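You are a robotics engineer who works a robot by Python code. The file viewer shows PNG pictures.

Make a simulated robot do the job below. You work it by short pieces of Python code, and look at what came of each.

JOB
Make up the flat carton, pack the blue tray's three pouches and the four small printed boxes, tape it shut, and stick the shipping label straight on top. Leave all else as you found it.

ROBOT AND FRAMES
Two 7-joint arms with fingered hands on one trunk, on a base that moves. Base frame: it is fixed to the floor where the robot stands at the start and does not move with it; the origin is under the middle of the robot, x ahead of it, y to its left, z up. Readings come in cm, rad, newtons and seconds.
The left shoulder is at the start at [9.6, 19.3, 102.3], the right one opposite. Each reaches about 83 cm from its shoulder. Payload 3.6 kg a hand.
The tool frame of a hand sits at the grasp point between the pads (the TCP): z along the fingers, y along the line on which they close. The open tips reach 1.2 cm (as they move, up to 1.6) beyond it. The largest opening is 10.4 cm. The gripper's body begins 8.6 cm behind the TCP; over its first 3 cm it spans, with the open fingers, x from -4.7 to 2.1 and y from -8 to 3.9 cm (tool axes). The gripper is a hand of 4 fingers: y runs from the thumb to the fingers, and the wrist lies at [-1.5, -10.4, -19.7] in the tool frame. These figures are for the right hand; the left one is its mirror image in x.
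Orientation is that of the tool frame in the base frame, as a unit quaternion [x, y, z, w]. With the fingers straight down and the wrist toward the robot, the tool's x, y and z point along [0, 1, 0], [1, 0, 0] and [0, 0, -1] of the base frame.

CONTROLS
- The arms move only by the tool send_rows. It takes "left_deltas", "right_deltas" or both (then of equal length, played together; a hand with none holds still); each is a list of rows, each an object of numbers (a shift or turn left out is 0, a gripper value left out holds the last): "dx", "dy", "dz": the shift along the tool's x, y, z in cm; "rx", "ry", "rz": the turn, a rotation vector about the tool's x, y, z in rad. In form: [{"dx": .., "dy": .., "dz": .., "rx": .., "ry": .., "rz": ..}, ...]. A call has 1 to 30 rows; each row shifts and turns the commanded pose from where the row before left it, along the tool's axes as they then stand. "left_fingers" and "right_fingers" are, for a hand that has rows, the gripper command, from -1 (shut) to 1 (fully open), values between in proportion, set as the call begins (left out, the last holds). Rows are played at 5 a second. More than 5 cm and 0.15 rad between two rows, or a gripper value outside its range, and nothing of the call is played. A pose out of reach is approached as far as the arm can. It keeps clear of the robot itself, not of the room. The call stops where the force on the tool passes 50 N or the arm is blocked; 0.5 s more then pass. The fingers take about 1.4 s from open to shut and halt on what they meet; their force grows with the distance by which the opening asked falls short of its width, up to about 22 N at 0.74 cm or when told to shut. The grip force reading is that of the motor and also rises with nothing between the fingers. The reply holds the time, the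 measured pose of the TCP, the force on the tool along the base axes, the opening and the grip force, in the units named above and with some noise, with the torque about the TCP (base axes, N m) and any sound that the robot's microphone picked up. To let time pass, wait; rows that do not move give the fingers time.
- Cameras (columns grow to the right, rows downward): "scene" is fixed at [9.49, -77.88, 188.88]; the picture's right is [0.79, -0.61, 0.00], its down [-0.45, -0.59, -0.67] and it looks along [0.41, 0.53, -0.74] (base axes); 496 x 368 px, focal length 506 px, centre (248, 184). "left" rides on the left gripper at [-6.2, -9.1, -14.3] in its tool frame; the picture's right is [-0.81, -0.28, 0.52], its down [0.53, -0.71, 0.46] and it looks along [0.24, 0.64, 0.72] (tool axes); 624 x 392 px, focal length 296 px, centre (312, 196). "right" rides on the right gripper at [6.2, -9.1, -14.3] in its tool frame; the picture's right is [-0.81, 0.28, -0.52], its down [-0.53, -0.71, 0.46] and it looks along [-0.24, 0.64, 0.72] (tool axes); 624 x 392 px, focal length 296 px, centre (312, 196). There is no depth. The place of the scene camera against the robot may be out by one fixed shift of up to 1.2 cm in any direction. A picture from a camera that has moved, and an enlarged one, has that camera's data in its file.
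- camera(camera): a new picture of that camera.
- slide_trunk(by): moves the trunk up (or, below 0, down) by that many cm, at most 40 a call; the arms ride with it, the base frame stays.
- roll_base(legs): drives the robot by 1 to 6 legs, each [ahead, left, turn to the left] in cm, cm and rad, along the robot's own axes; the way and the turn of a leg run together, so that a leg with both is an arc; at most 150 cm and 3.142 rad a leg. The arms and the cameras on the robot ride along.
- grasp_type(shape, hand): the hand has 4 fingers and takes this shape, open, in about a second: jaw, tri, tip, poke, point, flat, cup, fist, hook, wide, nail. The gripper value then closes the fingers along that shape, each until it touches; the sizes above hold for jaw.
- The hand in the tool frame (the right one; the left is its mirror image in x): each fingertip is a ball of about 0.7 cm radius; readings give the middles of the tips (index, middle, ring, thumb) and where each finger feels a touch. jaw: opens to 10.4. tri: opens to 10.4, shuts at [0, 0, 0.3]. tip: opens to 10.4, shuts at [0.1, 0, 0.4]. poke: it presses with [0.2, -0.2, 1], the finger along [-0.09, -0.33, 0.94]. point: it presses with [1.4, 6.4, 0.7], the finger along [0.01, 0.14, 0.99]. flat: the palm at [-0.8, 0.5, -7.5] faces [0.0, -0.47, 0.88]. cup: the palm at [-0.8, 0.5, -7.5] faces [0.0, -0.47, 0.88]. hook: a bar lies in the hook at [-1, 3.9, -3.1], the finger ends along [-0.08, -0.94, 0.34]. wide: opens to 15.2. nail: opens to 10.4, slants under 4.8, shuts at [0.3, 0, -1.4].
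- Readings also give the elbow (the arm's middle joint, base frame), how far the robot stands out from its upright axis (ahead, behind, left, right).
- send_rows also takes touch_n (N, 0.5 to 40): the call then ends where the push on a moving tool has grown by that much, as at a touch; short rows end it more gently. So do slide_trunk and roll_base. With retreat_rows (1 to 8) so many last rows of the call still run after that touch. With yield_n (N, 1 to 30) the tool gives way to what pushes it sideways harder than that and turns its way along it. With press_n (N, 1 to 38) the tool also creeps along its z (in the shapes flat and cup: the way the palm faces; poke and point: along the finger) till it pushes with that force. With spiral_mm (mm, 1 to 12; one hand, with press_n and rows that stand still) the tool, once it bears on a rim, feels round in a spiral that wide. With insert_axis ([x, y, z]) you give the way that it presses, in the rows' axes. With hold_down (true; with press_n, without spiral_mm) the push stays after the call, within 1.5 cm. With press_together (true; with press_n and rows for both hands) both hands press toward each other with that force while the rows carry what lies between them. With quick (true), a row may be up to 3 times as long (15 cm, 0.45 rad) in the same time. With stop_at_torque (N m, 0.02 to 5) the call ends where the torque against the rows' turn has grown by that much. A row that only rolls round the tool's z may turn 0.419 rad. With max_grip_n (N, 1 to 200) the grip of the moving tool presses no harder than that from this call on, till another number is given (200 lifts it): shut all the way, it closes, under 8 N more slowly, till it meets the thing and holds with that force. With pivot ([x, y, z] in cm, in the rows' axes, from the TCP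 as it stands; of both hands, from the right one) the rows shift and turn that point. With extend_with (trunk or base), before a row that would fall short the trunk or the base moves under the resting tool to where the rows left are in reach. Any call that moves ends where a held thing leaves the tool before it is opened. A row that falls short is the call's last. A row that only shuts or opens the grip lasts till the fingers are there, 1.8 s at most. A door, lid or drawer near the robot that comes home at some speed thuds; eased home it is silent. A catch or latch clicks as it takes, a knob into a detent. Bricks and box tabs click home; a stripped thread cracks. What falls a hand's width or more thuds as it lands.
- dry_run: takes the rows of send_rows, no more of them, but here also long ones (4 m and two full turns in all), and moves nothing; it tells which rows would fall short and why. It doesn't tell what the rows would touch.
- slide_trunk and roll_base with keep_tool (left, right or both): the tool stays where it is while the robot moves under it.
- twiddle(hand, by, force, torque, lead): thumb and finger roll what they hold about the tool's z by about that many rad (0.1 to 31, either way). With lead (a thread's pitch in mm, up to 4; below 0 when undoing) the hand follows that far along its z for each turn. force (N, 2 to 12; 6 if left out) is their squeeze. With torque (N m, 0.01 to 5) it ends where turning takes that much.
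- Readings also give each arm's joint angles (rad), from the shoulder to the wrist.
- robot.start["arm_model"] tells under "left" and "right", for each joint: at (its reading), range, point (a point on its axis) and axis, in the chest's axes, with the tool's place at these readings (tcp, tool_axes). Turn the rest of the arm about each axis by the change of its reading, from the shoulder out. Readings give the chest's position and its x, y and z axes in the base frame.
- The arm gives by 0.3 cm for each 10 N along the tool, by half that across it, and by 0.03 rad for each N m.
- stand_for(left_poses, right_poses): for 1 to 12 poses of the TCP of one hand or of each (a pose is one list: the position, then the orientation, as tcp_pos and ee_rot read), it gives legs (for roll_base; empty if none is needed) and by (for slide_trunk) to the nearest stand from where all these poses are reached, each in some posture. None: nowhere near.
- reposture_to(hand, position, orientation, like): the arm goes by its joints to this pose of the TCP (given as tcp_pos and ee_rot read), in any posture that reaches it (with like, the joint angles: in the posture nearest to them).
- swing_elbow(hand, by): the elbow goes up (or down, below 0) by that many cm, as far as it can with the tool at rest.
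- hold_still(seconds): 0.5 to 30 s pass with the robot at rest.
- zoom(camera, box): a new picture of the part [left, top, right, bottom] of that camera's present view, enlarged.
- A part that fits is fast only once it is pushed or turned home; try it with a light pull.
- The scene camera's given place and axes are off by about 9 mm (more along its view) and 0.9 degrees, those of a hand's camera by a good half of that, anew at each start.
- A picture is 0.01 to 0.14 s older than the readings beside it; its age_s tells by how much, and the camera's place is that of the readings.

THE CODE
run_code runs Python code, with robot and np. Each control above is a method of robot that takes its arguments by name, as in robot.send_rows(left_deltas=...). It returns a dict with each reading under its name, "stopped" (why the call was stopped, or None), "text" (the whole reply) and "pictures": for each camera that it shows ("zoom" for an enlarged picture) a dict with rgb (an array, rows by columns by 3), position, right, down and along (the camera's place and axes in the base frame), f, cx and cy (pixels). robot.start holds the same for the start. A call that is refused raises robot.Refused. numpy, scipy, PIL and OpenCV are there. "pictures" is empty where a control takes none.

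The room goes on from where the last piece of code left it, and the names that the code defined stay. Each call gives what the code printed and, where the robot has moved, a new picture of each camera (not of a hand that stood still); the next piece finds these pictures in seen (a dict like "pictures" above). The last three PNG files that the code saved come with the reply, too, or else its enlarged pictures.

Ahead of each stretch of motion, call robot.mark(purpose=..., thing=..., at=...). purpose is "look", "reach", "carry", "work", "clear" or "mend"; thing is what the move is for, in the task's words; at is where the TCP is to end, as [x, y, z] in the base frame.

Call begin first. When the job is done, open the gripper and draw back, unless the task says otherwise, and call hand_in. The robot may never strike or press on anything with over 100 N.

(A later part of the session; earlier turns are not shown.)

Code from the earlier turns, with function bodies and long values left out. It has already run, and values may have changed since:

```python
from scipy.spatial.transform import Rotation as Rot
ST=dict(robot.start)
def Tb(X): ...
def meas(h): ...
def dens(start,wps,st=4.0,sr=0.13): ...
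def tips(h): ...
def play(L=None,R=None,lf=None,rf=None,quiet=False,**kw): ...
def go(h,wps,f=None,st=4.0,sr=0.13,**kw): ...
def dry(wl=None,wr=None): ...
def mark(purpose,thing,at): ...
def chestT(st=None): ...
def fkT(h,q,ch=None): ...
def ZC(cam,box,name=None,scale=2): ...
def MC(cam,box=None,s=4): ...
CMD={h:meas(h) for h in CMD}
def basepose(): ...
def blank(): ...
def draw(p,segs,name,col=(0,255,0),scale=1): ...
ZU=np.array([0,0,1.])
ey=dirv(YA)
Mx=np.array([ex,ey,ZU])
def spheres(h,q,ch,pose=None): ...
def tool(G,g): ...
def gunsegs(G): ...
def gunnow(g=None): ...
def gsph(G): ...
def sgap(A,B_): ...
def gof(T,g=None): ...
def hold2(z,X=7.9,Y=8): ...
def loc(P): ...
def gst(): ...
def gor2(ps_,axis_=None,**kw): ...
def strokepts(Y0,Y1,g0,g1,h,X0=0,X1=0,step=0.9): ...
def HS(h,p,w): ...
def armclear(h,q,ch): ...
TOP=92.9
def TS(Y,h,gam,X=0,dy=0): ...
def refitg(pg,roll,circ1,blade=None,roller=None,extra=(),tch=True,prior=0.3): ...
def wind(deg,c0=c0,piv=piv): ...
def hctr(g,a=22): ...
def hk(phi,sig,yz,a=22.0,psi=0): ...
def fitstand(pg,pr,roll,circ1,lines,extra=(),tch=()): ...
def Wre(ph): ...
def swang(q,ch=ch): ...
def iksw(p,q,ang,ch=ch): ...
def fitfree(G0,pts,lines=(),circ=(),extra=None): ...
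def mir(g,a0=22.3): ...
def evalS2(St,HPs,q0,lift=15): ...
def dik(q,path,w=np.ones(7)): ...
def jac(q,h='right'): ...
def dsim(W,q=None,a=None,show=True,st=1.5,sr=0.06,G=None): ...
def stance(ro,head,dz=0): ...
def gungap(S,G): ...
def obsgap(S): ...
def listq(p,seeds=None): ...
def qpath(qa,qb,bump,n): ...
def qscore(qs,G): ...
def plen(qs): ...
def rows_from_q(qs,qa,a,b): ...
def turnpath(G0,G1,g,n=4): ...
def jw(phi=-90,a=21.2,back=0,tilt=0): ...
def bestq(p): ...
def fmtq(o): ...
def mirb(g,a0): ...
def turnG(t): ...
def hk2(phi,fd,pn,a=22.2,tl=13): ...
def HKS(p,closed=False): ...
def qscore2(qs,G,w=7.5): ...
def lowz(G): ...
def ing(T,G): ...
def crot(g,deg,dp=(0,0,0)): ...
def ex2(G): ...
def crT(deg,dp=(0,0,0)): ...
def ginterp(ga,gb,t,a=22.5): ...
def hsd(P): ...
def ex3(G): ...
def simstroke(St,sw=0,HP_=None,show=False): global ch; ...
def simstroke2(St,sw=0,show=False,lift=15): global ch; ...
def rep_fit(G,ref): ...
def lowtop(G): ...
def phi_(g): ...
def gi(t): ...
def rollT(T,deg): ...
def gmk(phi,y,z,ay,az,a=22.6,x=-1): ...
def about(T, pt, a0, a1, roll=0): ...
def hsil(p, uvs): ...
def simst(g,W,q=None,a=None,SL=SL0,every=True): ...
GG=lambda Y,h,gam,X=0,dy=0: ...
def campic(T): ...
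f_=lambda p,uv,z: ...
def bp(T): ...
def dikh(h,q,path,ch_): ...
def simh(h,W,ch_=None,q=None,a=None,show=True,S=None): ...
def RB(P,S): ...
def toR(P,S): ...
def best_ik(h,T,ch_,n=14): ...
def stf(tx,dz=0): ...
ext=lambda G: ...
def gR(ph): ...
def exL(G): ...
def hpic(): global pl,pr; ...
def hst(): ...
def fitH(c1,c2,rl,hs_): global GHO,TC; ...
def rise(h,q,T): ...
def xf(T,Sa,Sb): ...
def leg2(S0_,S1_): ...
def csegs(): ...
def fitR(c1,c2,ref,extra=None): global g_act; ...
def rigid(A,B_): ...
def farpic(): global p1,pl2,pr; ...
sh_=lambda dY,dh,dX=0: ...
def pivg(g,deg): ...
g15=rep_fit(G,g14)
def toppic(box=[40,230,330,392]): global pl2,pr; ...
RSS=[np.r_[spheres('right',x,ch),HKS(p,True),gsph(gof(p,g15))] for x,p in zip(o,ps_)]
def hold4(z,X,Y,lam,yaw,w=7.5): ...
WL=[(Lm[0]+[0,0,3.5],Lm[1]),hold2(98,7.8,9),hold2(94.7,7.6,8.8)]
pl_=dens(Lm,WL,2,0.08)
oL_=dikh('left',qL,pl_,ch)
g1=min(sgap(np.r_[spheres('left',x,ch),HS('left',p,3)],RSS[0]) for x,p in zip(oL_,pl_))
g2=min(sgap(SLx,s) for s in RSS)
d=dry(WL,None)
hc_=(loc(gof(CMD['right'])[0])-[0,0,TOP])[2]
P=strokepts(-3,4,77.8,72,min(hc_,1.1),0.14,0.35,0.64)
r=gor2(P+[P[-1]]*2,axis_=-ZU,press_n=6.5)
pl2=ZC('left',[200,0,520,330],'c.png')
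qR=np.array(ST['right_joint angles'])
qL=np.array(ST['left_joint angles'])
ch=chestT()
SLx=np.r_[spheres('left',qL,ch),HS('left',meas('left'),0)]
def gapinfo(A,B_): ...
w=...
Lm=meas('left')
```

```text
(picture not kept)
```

```python
n=14;P=[TS(3.85+(12.6-3.85)*t,0.96-0.25*t,72-10*t,0.48) for t in np.arange(1,n+1)/n]
r=gor2(P+[P[-1]]*2,axis_=-ZU,press_n=6.5);print('cmd',loc(gof(CMD['right'])[0])-[0,0,TOP],(Mx@Tb(r['right_mean force'])).round(2),np.array(ST['right_joint angles']),r.get('left_touch'),ST['right_fingertips'],r.get('right_touch'))
pl2=ZC('left',[260,120,500,360],'c.png');draw(pl2,csegs()+gunsegs(gunnow()),'a.png');p1=ZC('scene',[150,95,290,205],'b.png')
```

```text
> right_mean force: [0.78, -0.2, 3.76]
  > heard: rip, rip
roller [ 0.41 12.06  1.13] gam 60.4 F [0.62 0.32 3.9 ] M [-0.56  0.16  0.01] | left F [-5.3 -5.6 28.6]
cmd [ 0.51 12.72  0.81] [ 0.18 -0.78  3.76] [ 0.97 -0.1  -0.96  2.17 -0.61 -0.95  2.01] [None, None, [2.92, -0.97, -0.05], None] [[0.61, 0.26, -2.72], [-1.01, -1.28, -4.44], [-2.59, -0.92, -4.18], [5.2, 4.74, -4.3]] [[0.76, 0.27, -3.19], [-0.9, -0.2, -3.38], [-2.52, 0.09, -3.63], [3.07, 0.67, -6.34]]
at 1048 s; pictures: scene, right, c.png, a.png, b.png
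```

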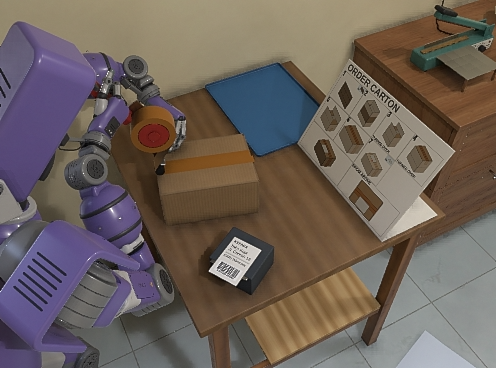

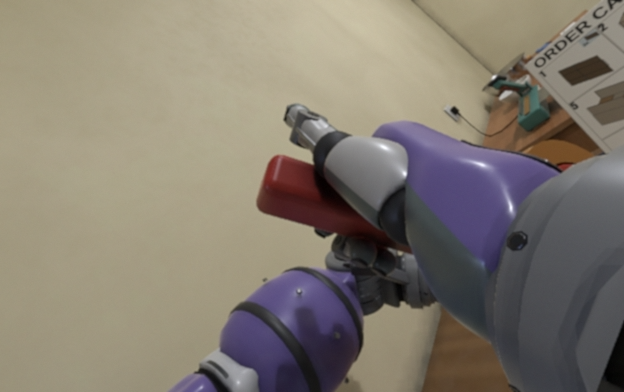

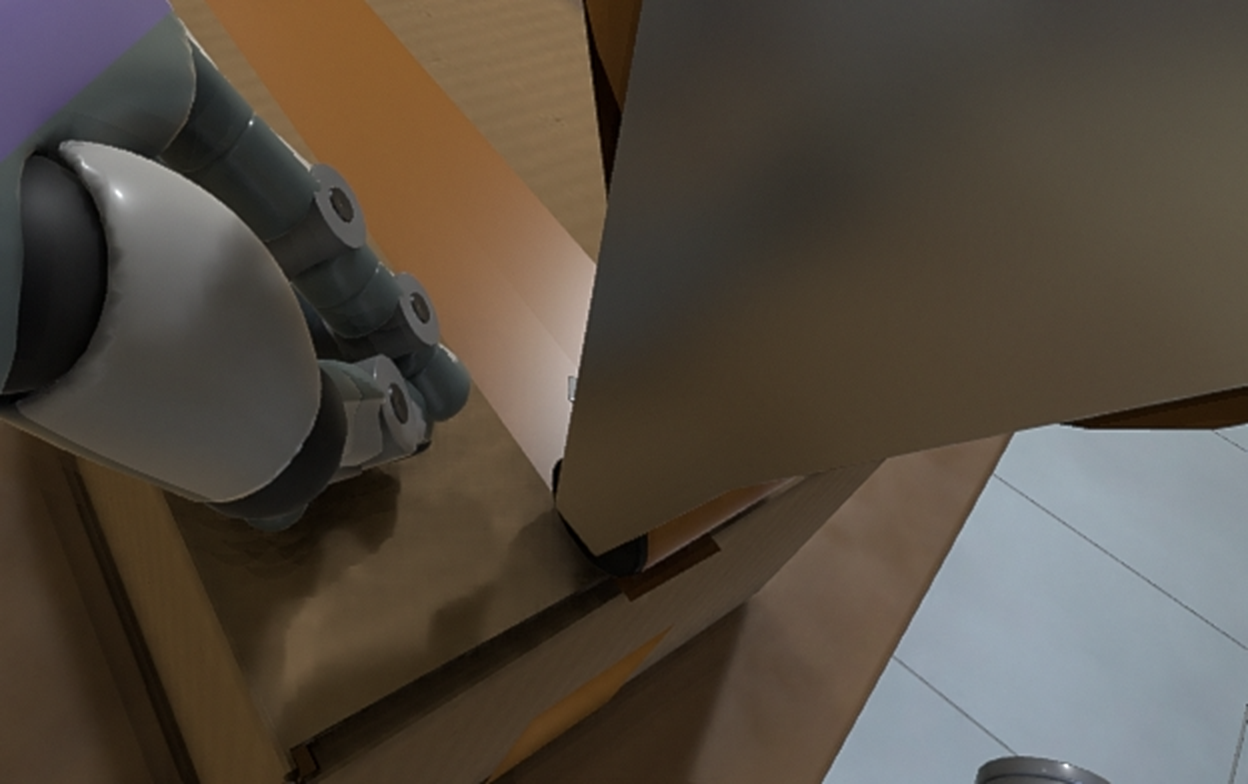

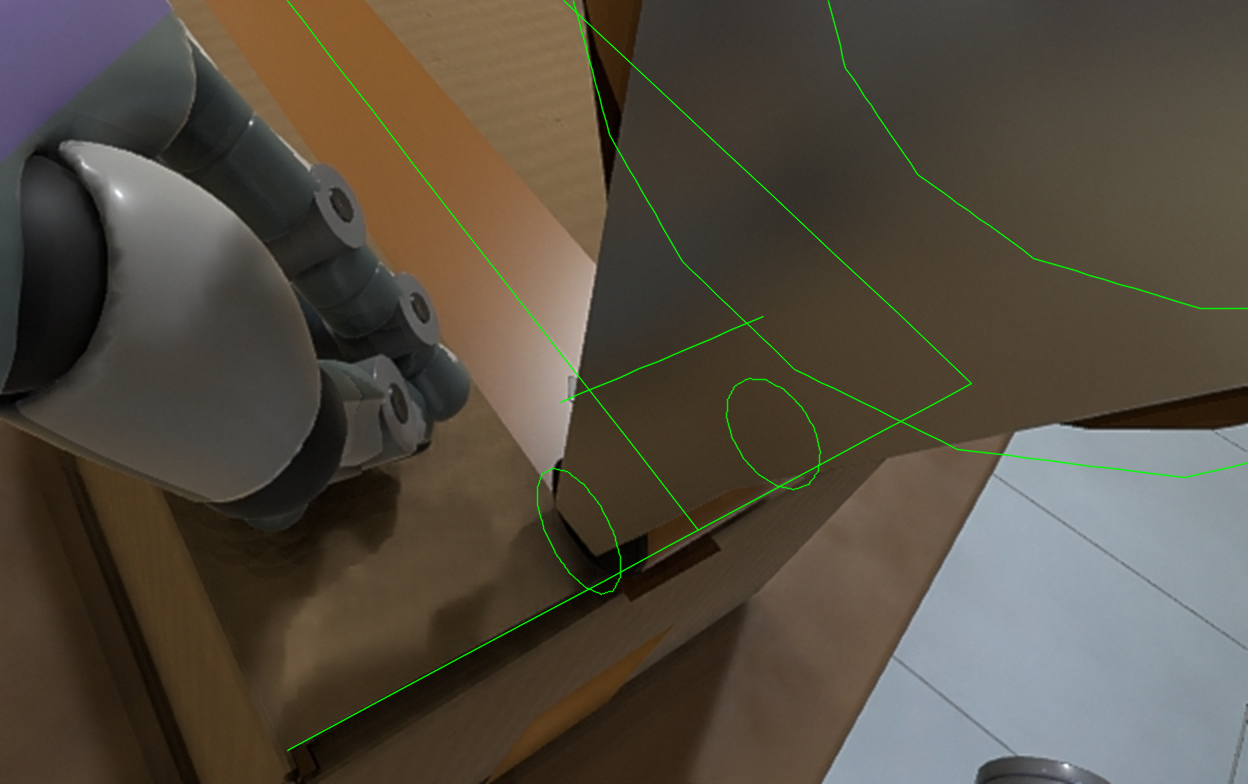

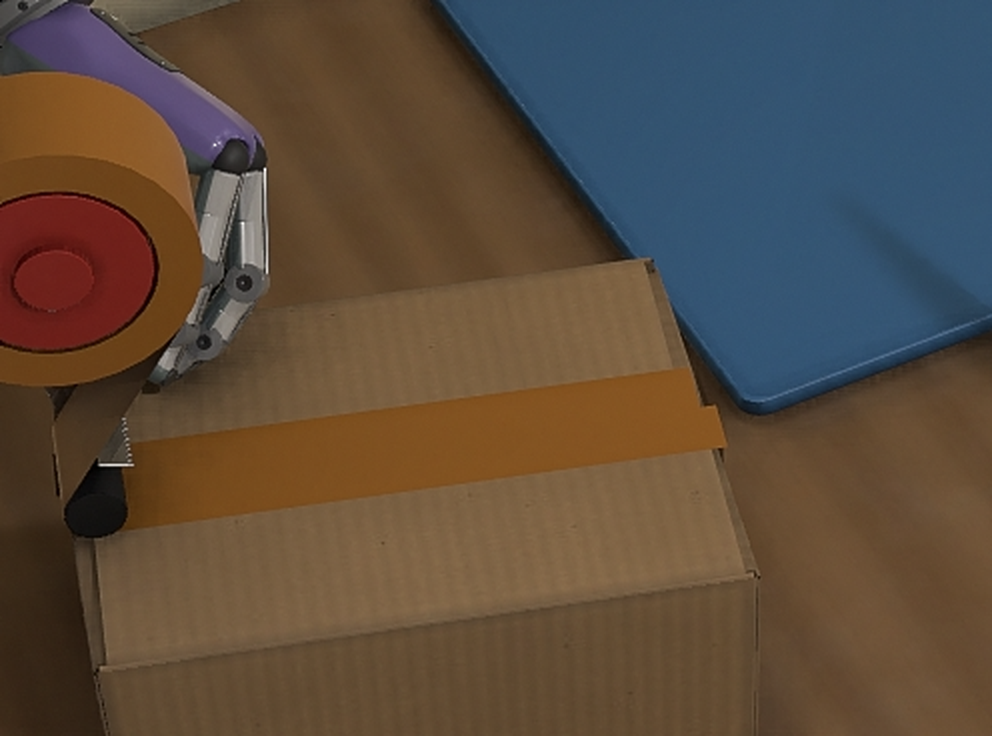

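```python
mark('work','roll the tape over the edge and down the end wall',TS(13.3,-5.3,38,0.5)[0])
P=[TS(13.2,0.85,60,.5),TS(13.55,0.85,57,.5),TS(13.95,0.75,54,.5),TS(14.3,0.55,51,.5),TS(14.6,0.25,48,.5),TS(14.8,-0.1,45,.5),TS(14.85,-0.45,42,.5),TS(14.75,-0.6,39,.5)]
r=gor2(P+[P[-1]]*2);print((Mx@Tb(r['right_mean force'])).round(2),np.array(ST['right_joint angles']),ST['right_fingertips'])
def nearpic():
    global pl2,p1
    pl2=ZC('left',[290,200,490,392],'c.png');draw(pl2,csegs()+gunsegs(gunnow()),'a.png');p1=ZC('scene',[125,130,205,215],'b.png');draw(p1,gunsegs(gunnow()),'b.png')
nearpic()
```

```text
> right_mean force: [-0.06, -0.03, -4.46]
roller [ 0.57 14.55 -0.81] gam 39.0 F [-0.13  0.04 -4.5 ] M [ 0.52 -0.22  0.01] | left F [-5.8 -5.4 29.5]
[-0.05  0.04 -4.46] [ 1.1  -0.02 -1.42  2.03 -1.04 -1.04  2.22] [[0.54, 0.29, -2.81], [-0.98, -1.3, -4.52], [-2.66, -0.99, -4.32], [5.09, 4.93, -4.23]]
at 1051 s; pictures: scene, right, c.png, a.png, b.png
```

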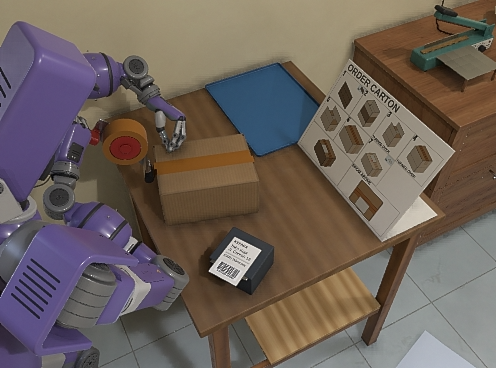

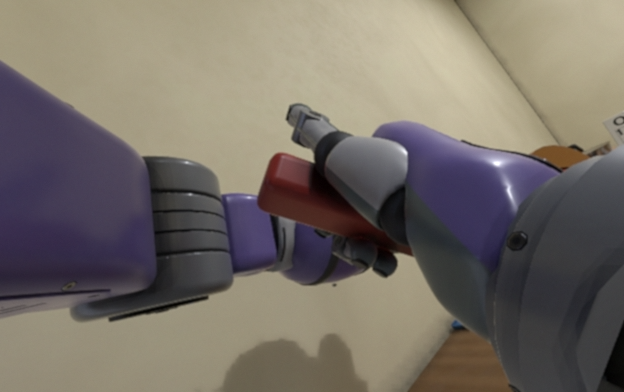

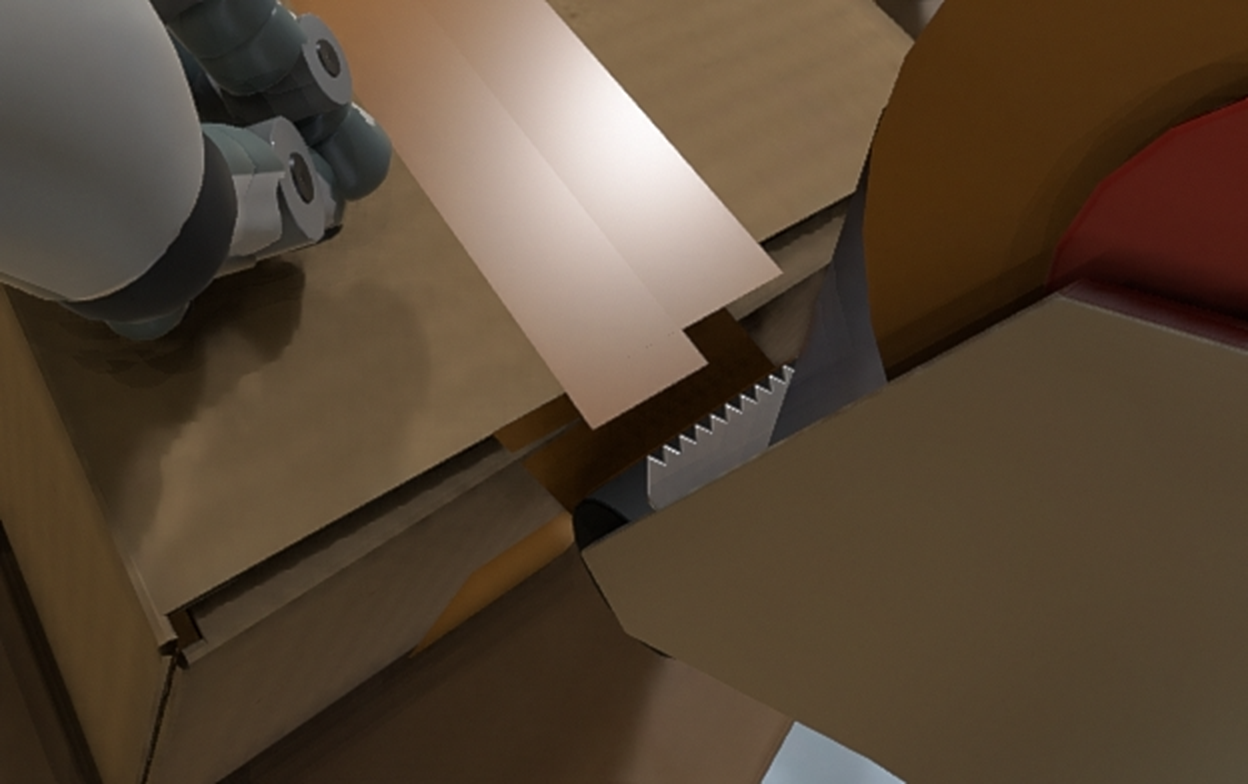

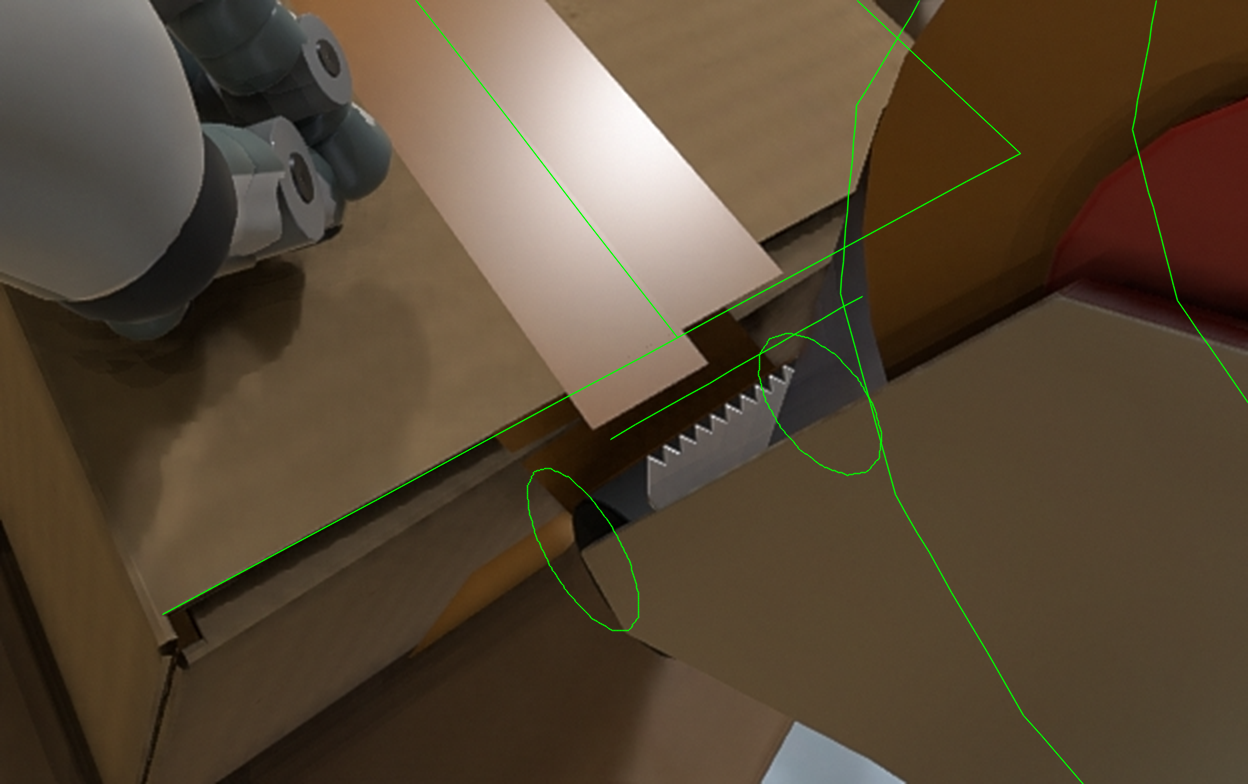

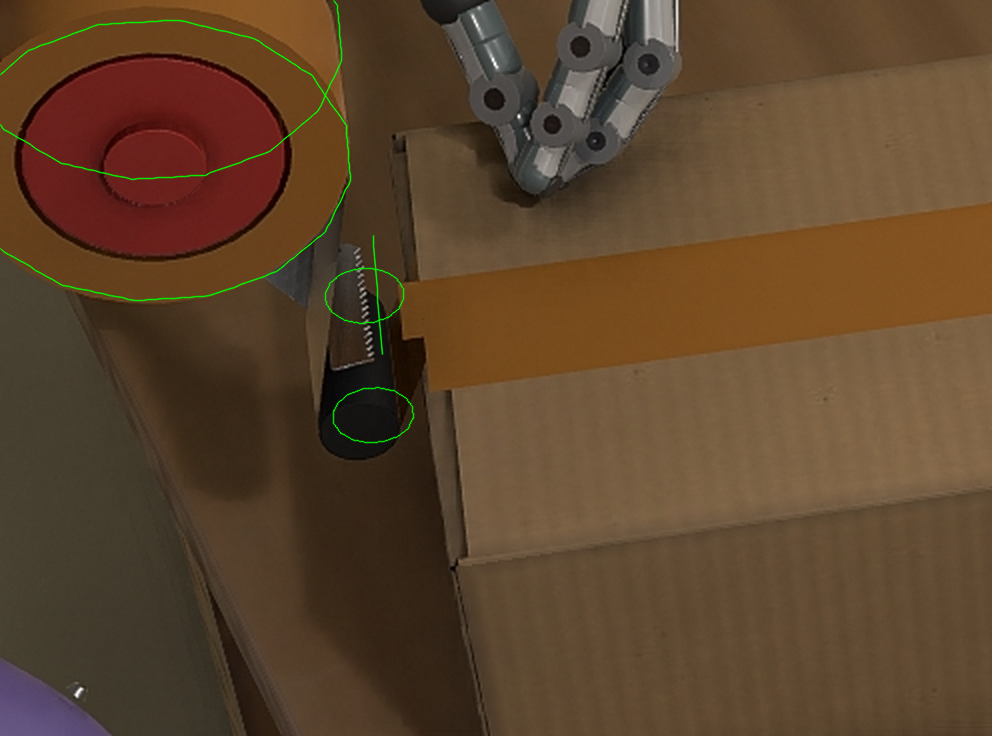

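```python
TC=[t for t in r['right_touch'] if t]
pr=ZC('right',[230,80,450,280],'c.png')
G=fitfree(gunnow(),[(p1,(359,431),(0,0,-2.55)),(p1,(154,167),(10.5,5.95,-3.2))],[(pl2,[(652,458),(790,368)],((1.1,2.35,2.4),(1.1,2.35,-2.4)))],[(pl2,[(574,520),(580,502),(592,497),(612,505)],(0,0,2.55,1.2)),(p1,[(348,160),(300,50),(160,7),(290,265),(150,303)],(10.5,5.95,-2.45,5.4)),(pl2,[(865,230),(875,130),(915,45),(885,375)],(10.5,5.95,2.45,5.4))],lambda G:[0.5*(x-0.35) for x in ex3(G)])
g16=rep_fit(G,g15);print(phi_(g16));draw(pl2,gunsegs(G),'a.png');draw(p1,gunsegs(G),'b.png');draw(pr,gunsegs(G),'c.png')
```

```text
res [ 0.05 -0.   -0.04  0.2   0.08  0.06  0.01  0.06  0.06  0.03  0.03  0.09  0.14  0.14  0.04  0.08  0.05  0.06  0.08 -0.06  0.08  0.05 -0.05]
roller [-0.07 15.03 -0.95] c axis [ 1.    0.03 -0.07] gam 40.6 g [25.26  2.25  4.83] [-1.89  0.94 -5.6 ] vs ref [-4.4  1.2 -1.6] [0.23 0.5  0.45 0.24]
10.94710414152702
at 1051 s; pictures: a.png, b.png, c.png
```

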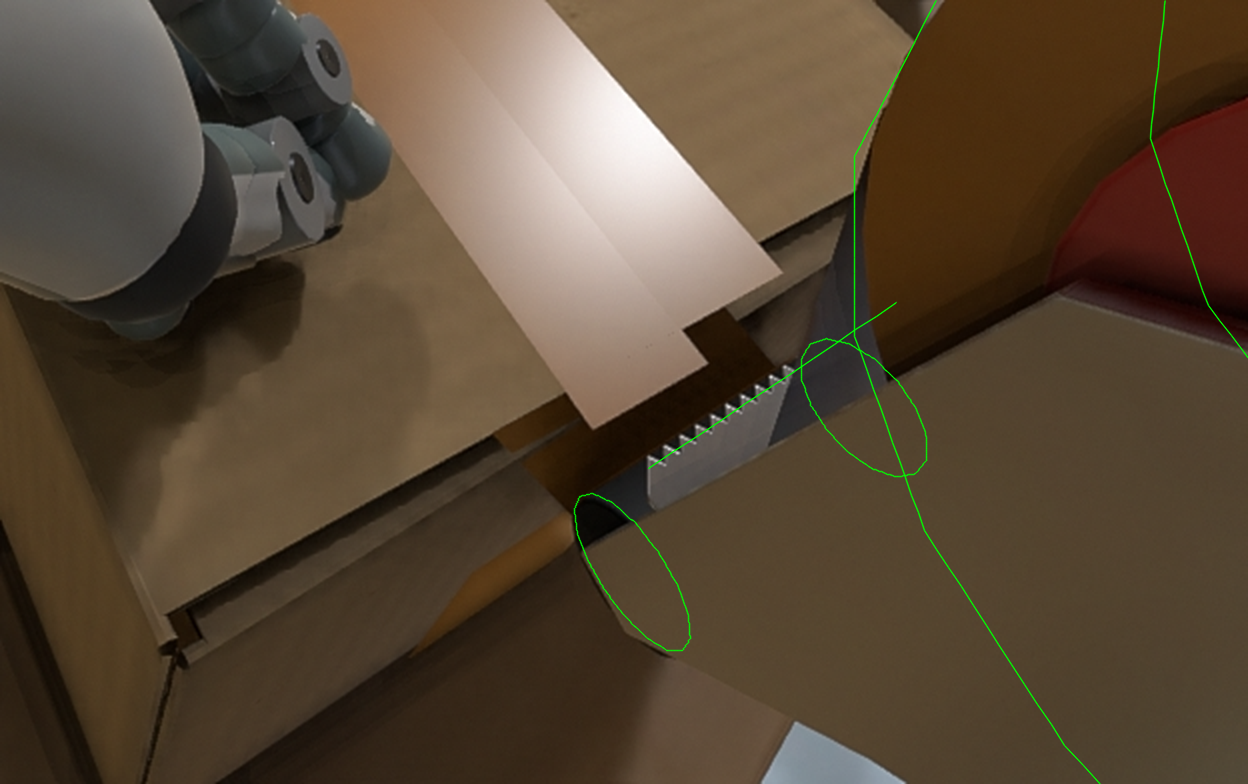

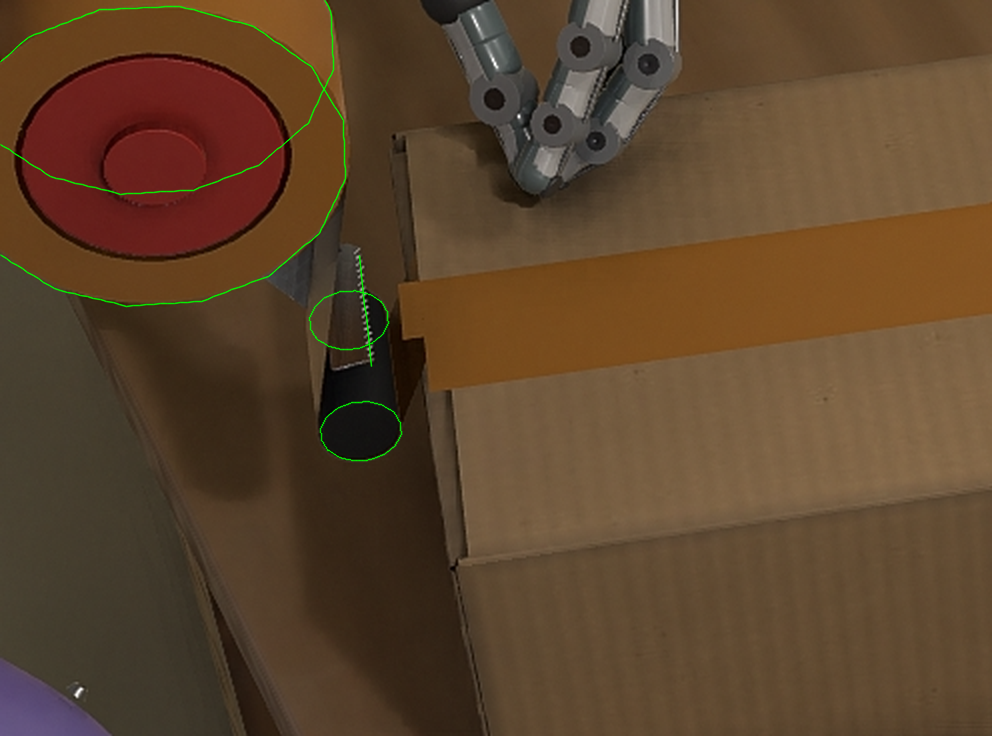

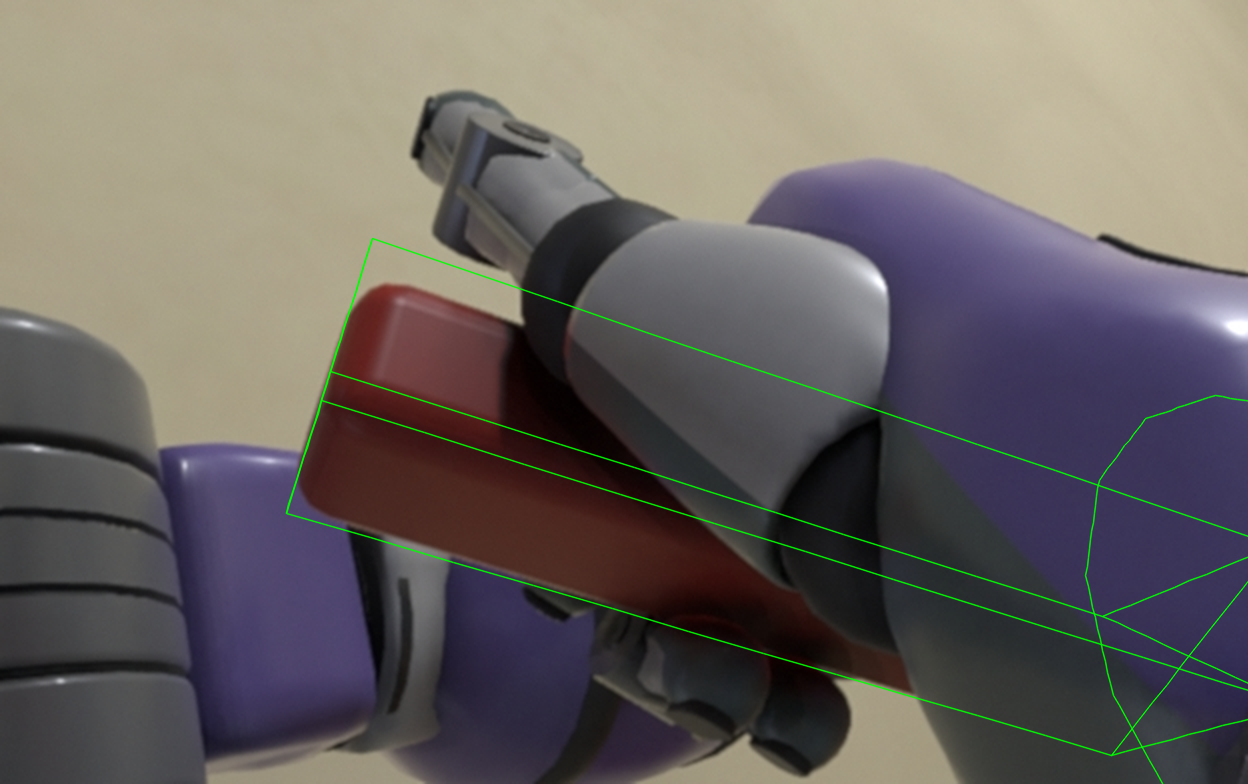

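```python
import inspect
g_act=g16
nearpic();gst()
print(CMD['right'][0],meas('right')[0])
for Y,h in[(15.03,-0.95),(14.7,-0.5),(14.2,-.25),(13.5,-.15),(13.5,-5.5)]:
    T=TS(Y,h,38);print(Y,h,T[0])
print(np.degrees(Rot.from_matrix(CMD['right'][1].T@TS(15,-1,40.6)[1]).as_rotvec()))
print(np.degrees(Rot.from_matrix(meas('right')[1].T@TS(15,-1,40.6)[1]).as_rotvec()))
pr=MC('right') if False else None
```

```text
roller [-0.07 15.03 -0.95] gam 40.6 F [-0.13  0.04 -4.5 ] M [ 0.52 -0.22  0.01] | left F [-5.8 -5.4 29.5]
[ 26.77  29.7  109.94] [ 26.97  29.66 109.74]
15.03 -0.95 [ 26.17  29.28 109.28]
14.7 -0.5 [ 26.49  29.18 109.73]
14.2 -0.25 [ 26.96  29.03 109.98]
13.5 -0.15 [ 27.63  28.81 110.08]
13.5 -5.5 [ 27.63  28.81 104.73]
[-3.91  1.93 -1.2 ]
[-3.83  1.84 -1.18]
at 1051 s; pictures: c.png, a.png, b.png
```

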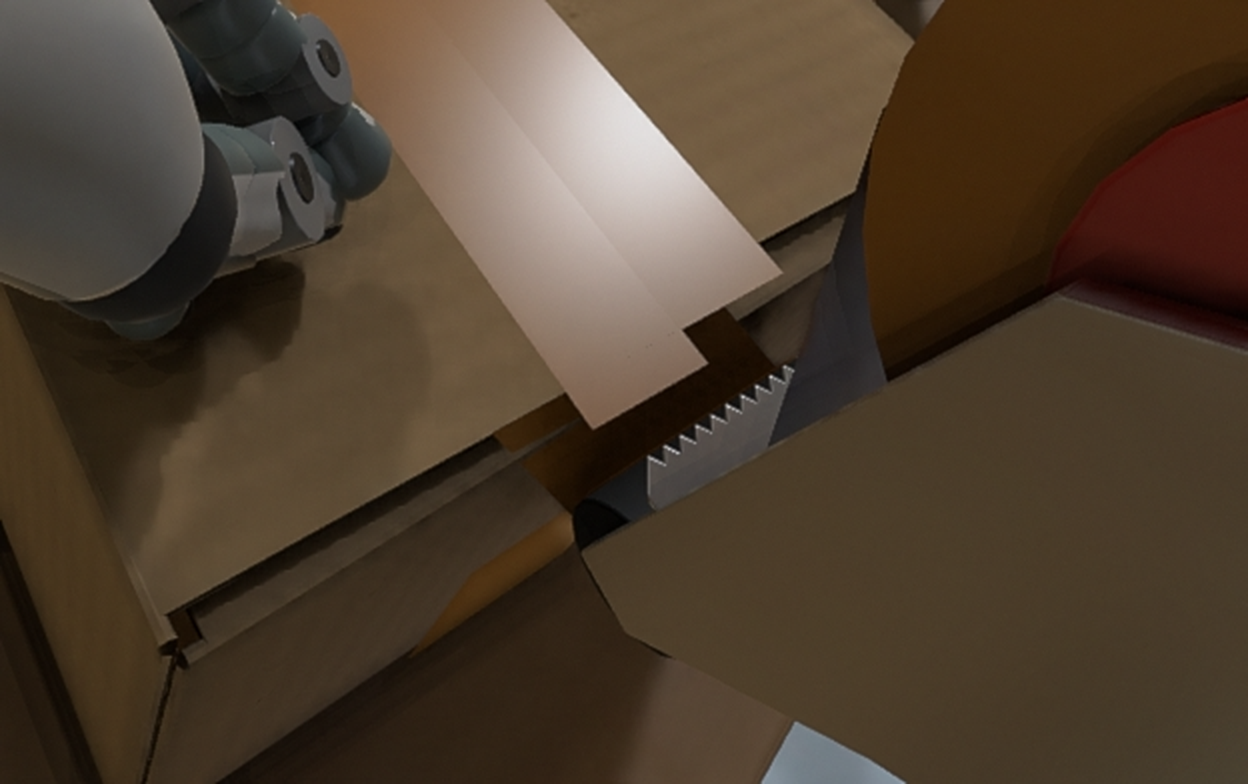

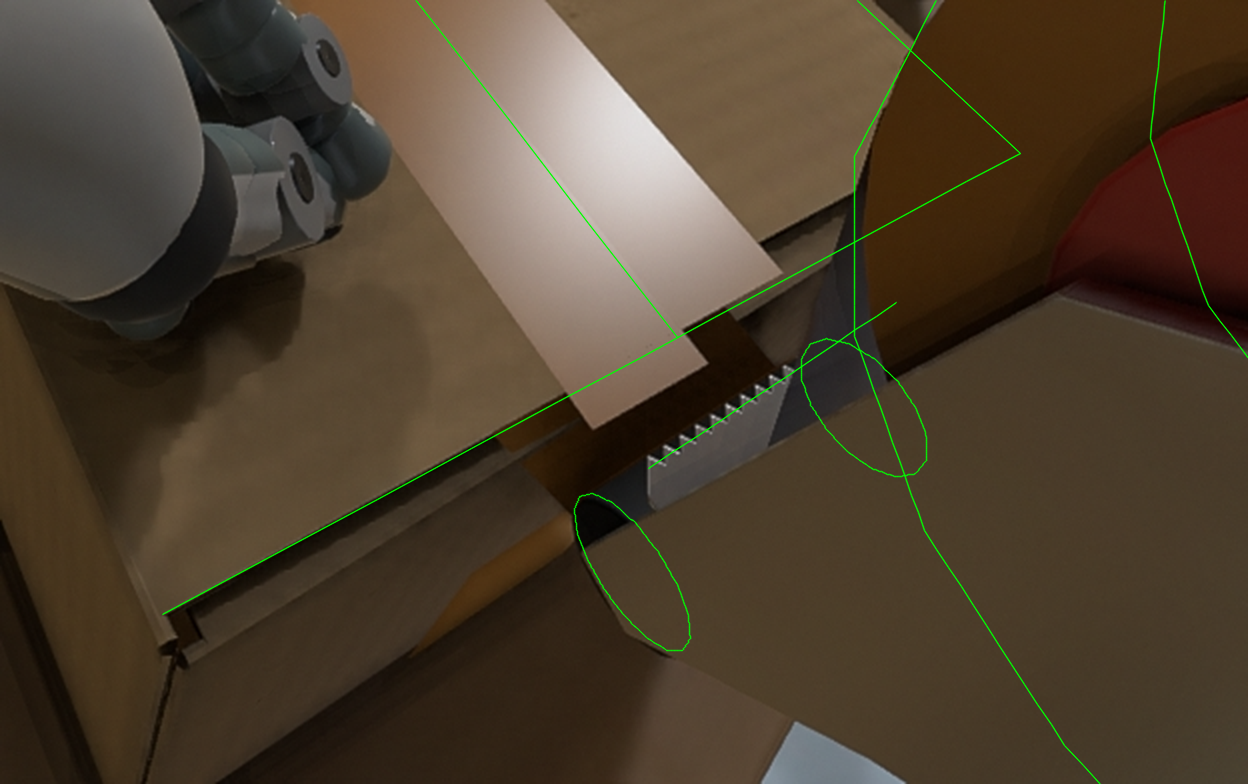

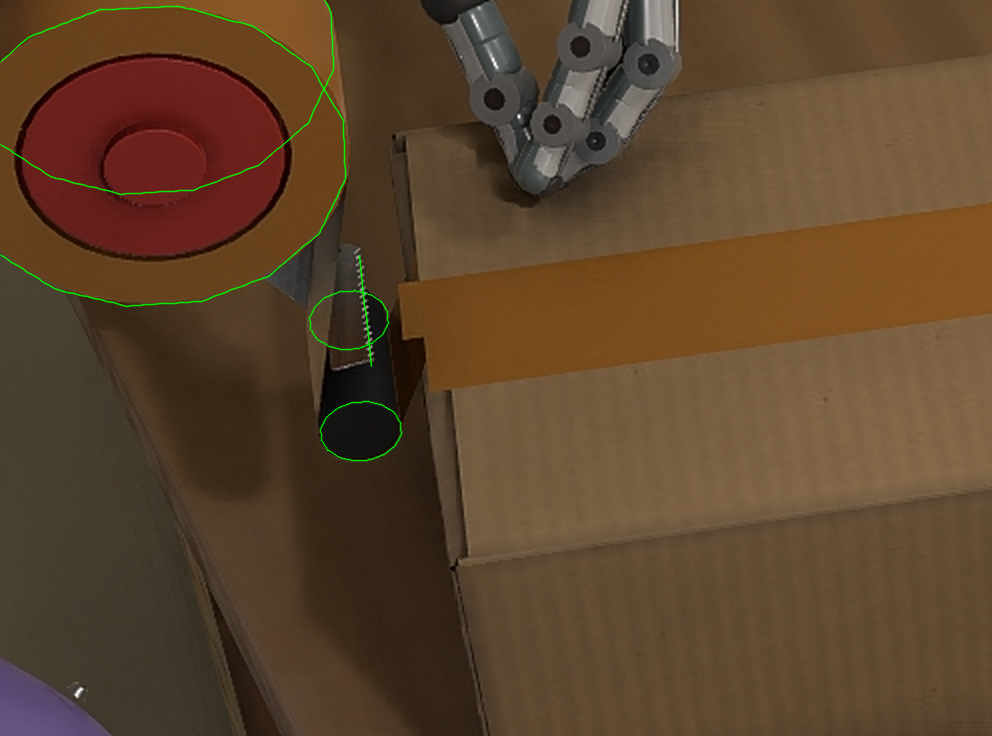

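```python
mark('work','tape gun: roll the tape down the near end wall',TS(13.5,-5.5,38)[0])
ps=[TS(14.9,-0.7,39.5),TS(14.7,-0.45,38.5),TS(14.2,-0.25,38),TS(13.8,-0.15,38),TS(13.5,-0.15,38)]
ps=[(p,R_) for p,R_ in ps]
r=gor2(ps+[ps[-1]]*2)
nearpic()
```

```text
> right_mean force: [-3.06, 1.66, -3.62]
  > heard: rip
roller [ 0.24 13.73 -0.63] gam 38.8 F [ 0.16  3.8  -3.6 ] M [ 1.11 -0.19 -0.09] | left F [-5.3 -6.6 28.9]
at 1053 s; pictures: scene, right, c.png, a.png, b.png
```

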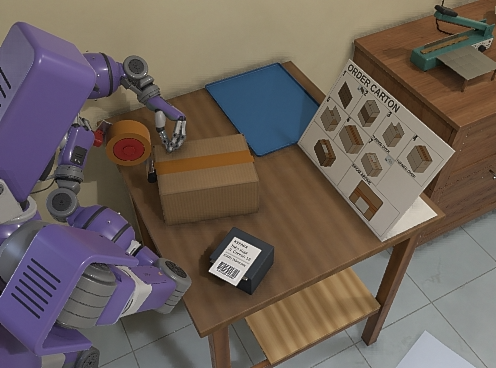

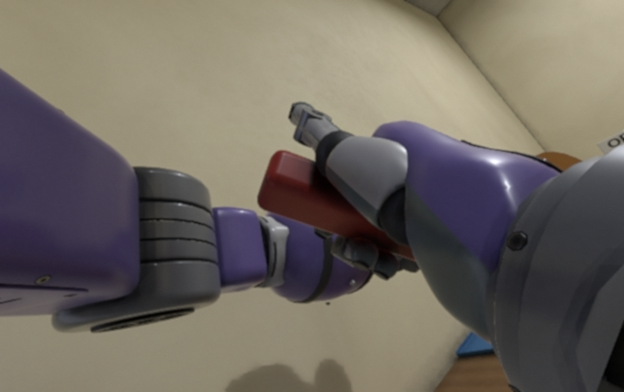

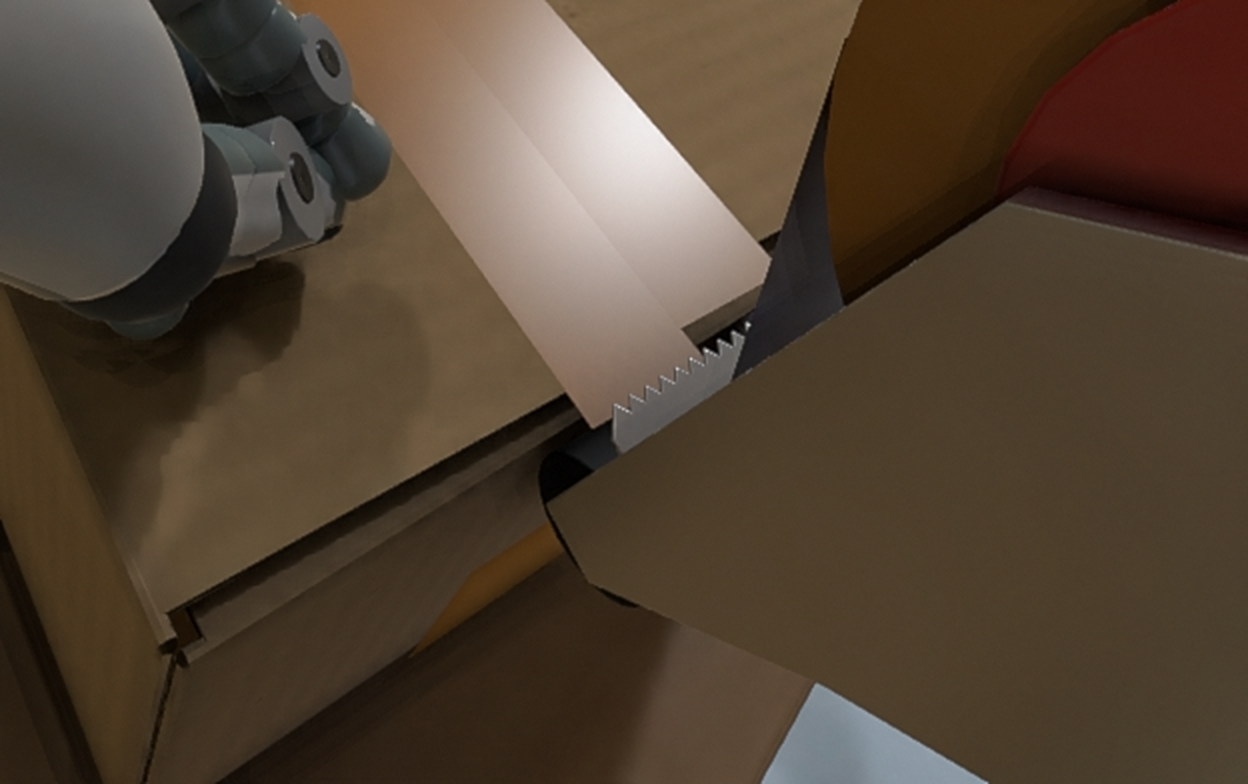

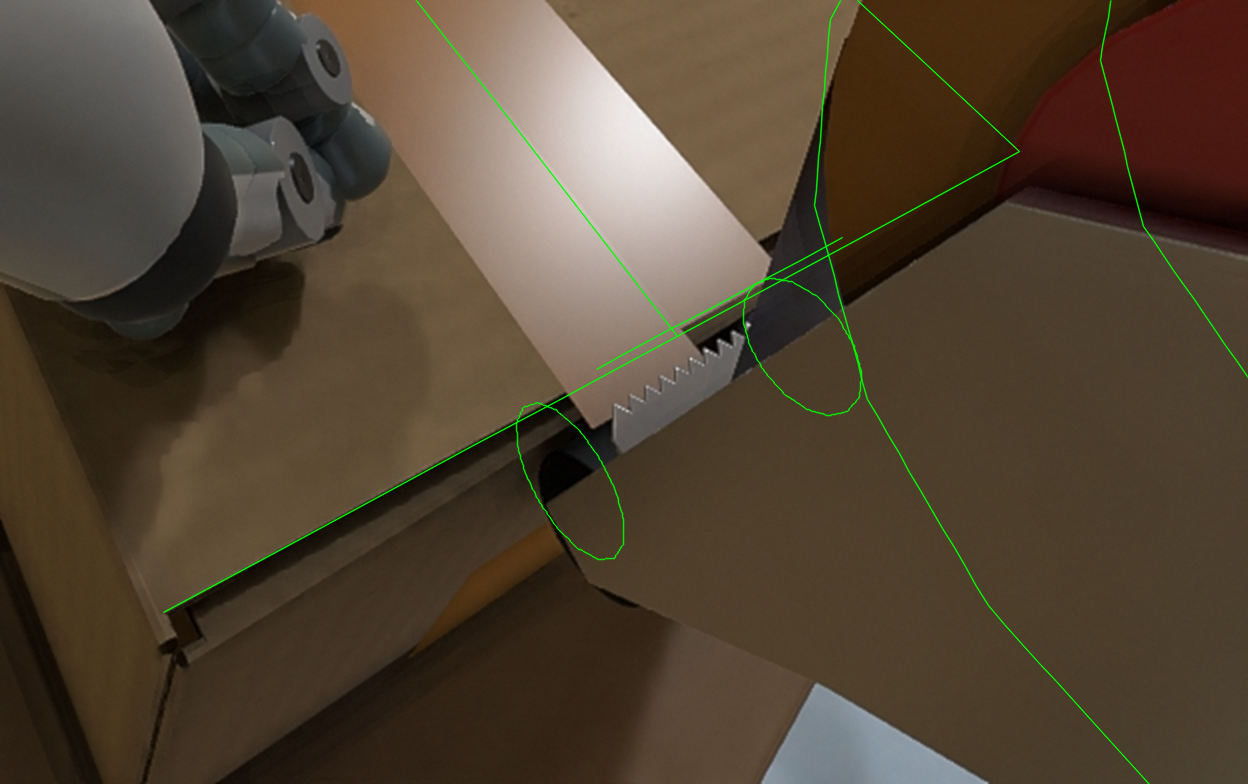

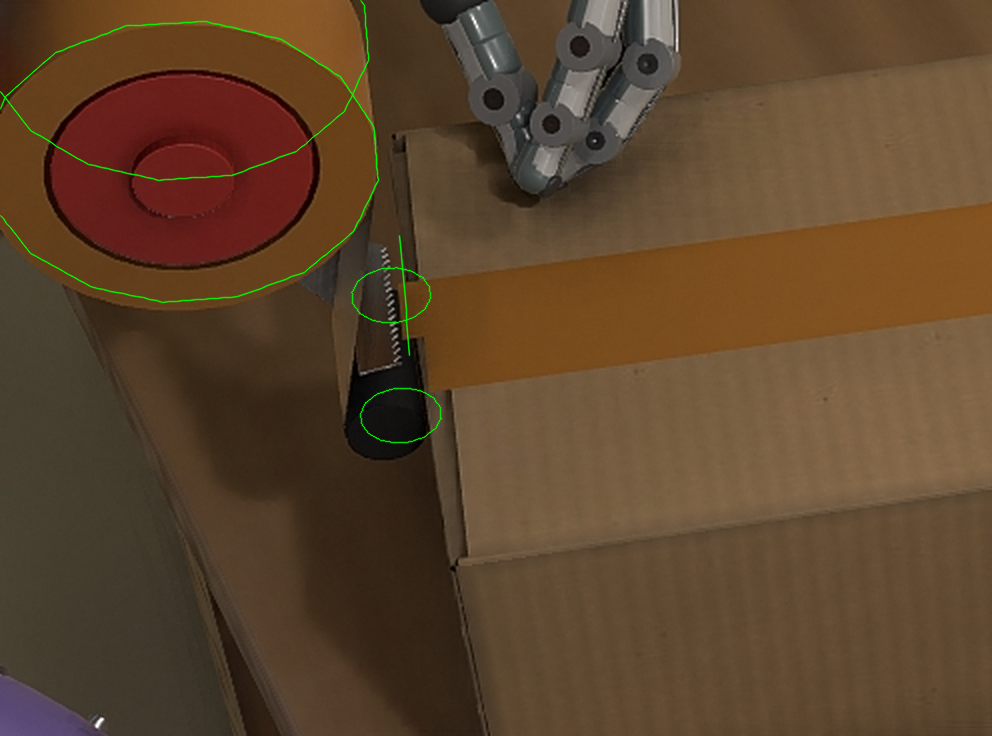

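```python
ps=[TS(13.45,0.2,38),TS(13.4,0.2,38)]+[TS(13.4,h,38) for h in np.arange(-0.25,-5.3,-0.5)]
ps+= [ps[-1]]
r=gor2(ps,axis_=-ey,press_n=4.8)
nearpic()
```

```text
> heard: rip, snap, rip
roller [ 0.05 13.62 -5.6 ] gam 39.0 F [-0.88  4.5  -3.4 ] M [ 1.2  -0.15 -0.26] | left F [-4.5 -7.  29. ]
at 1056 s; pictures: scene, right, c.png, a.png, b.png
```

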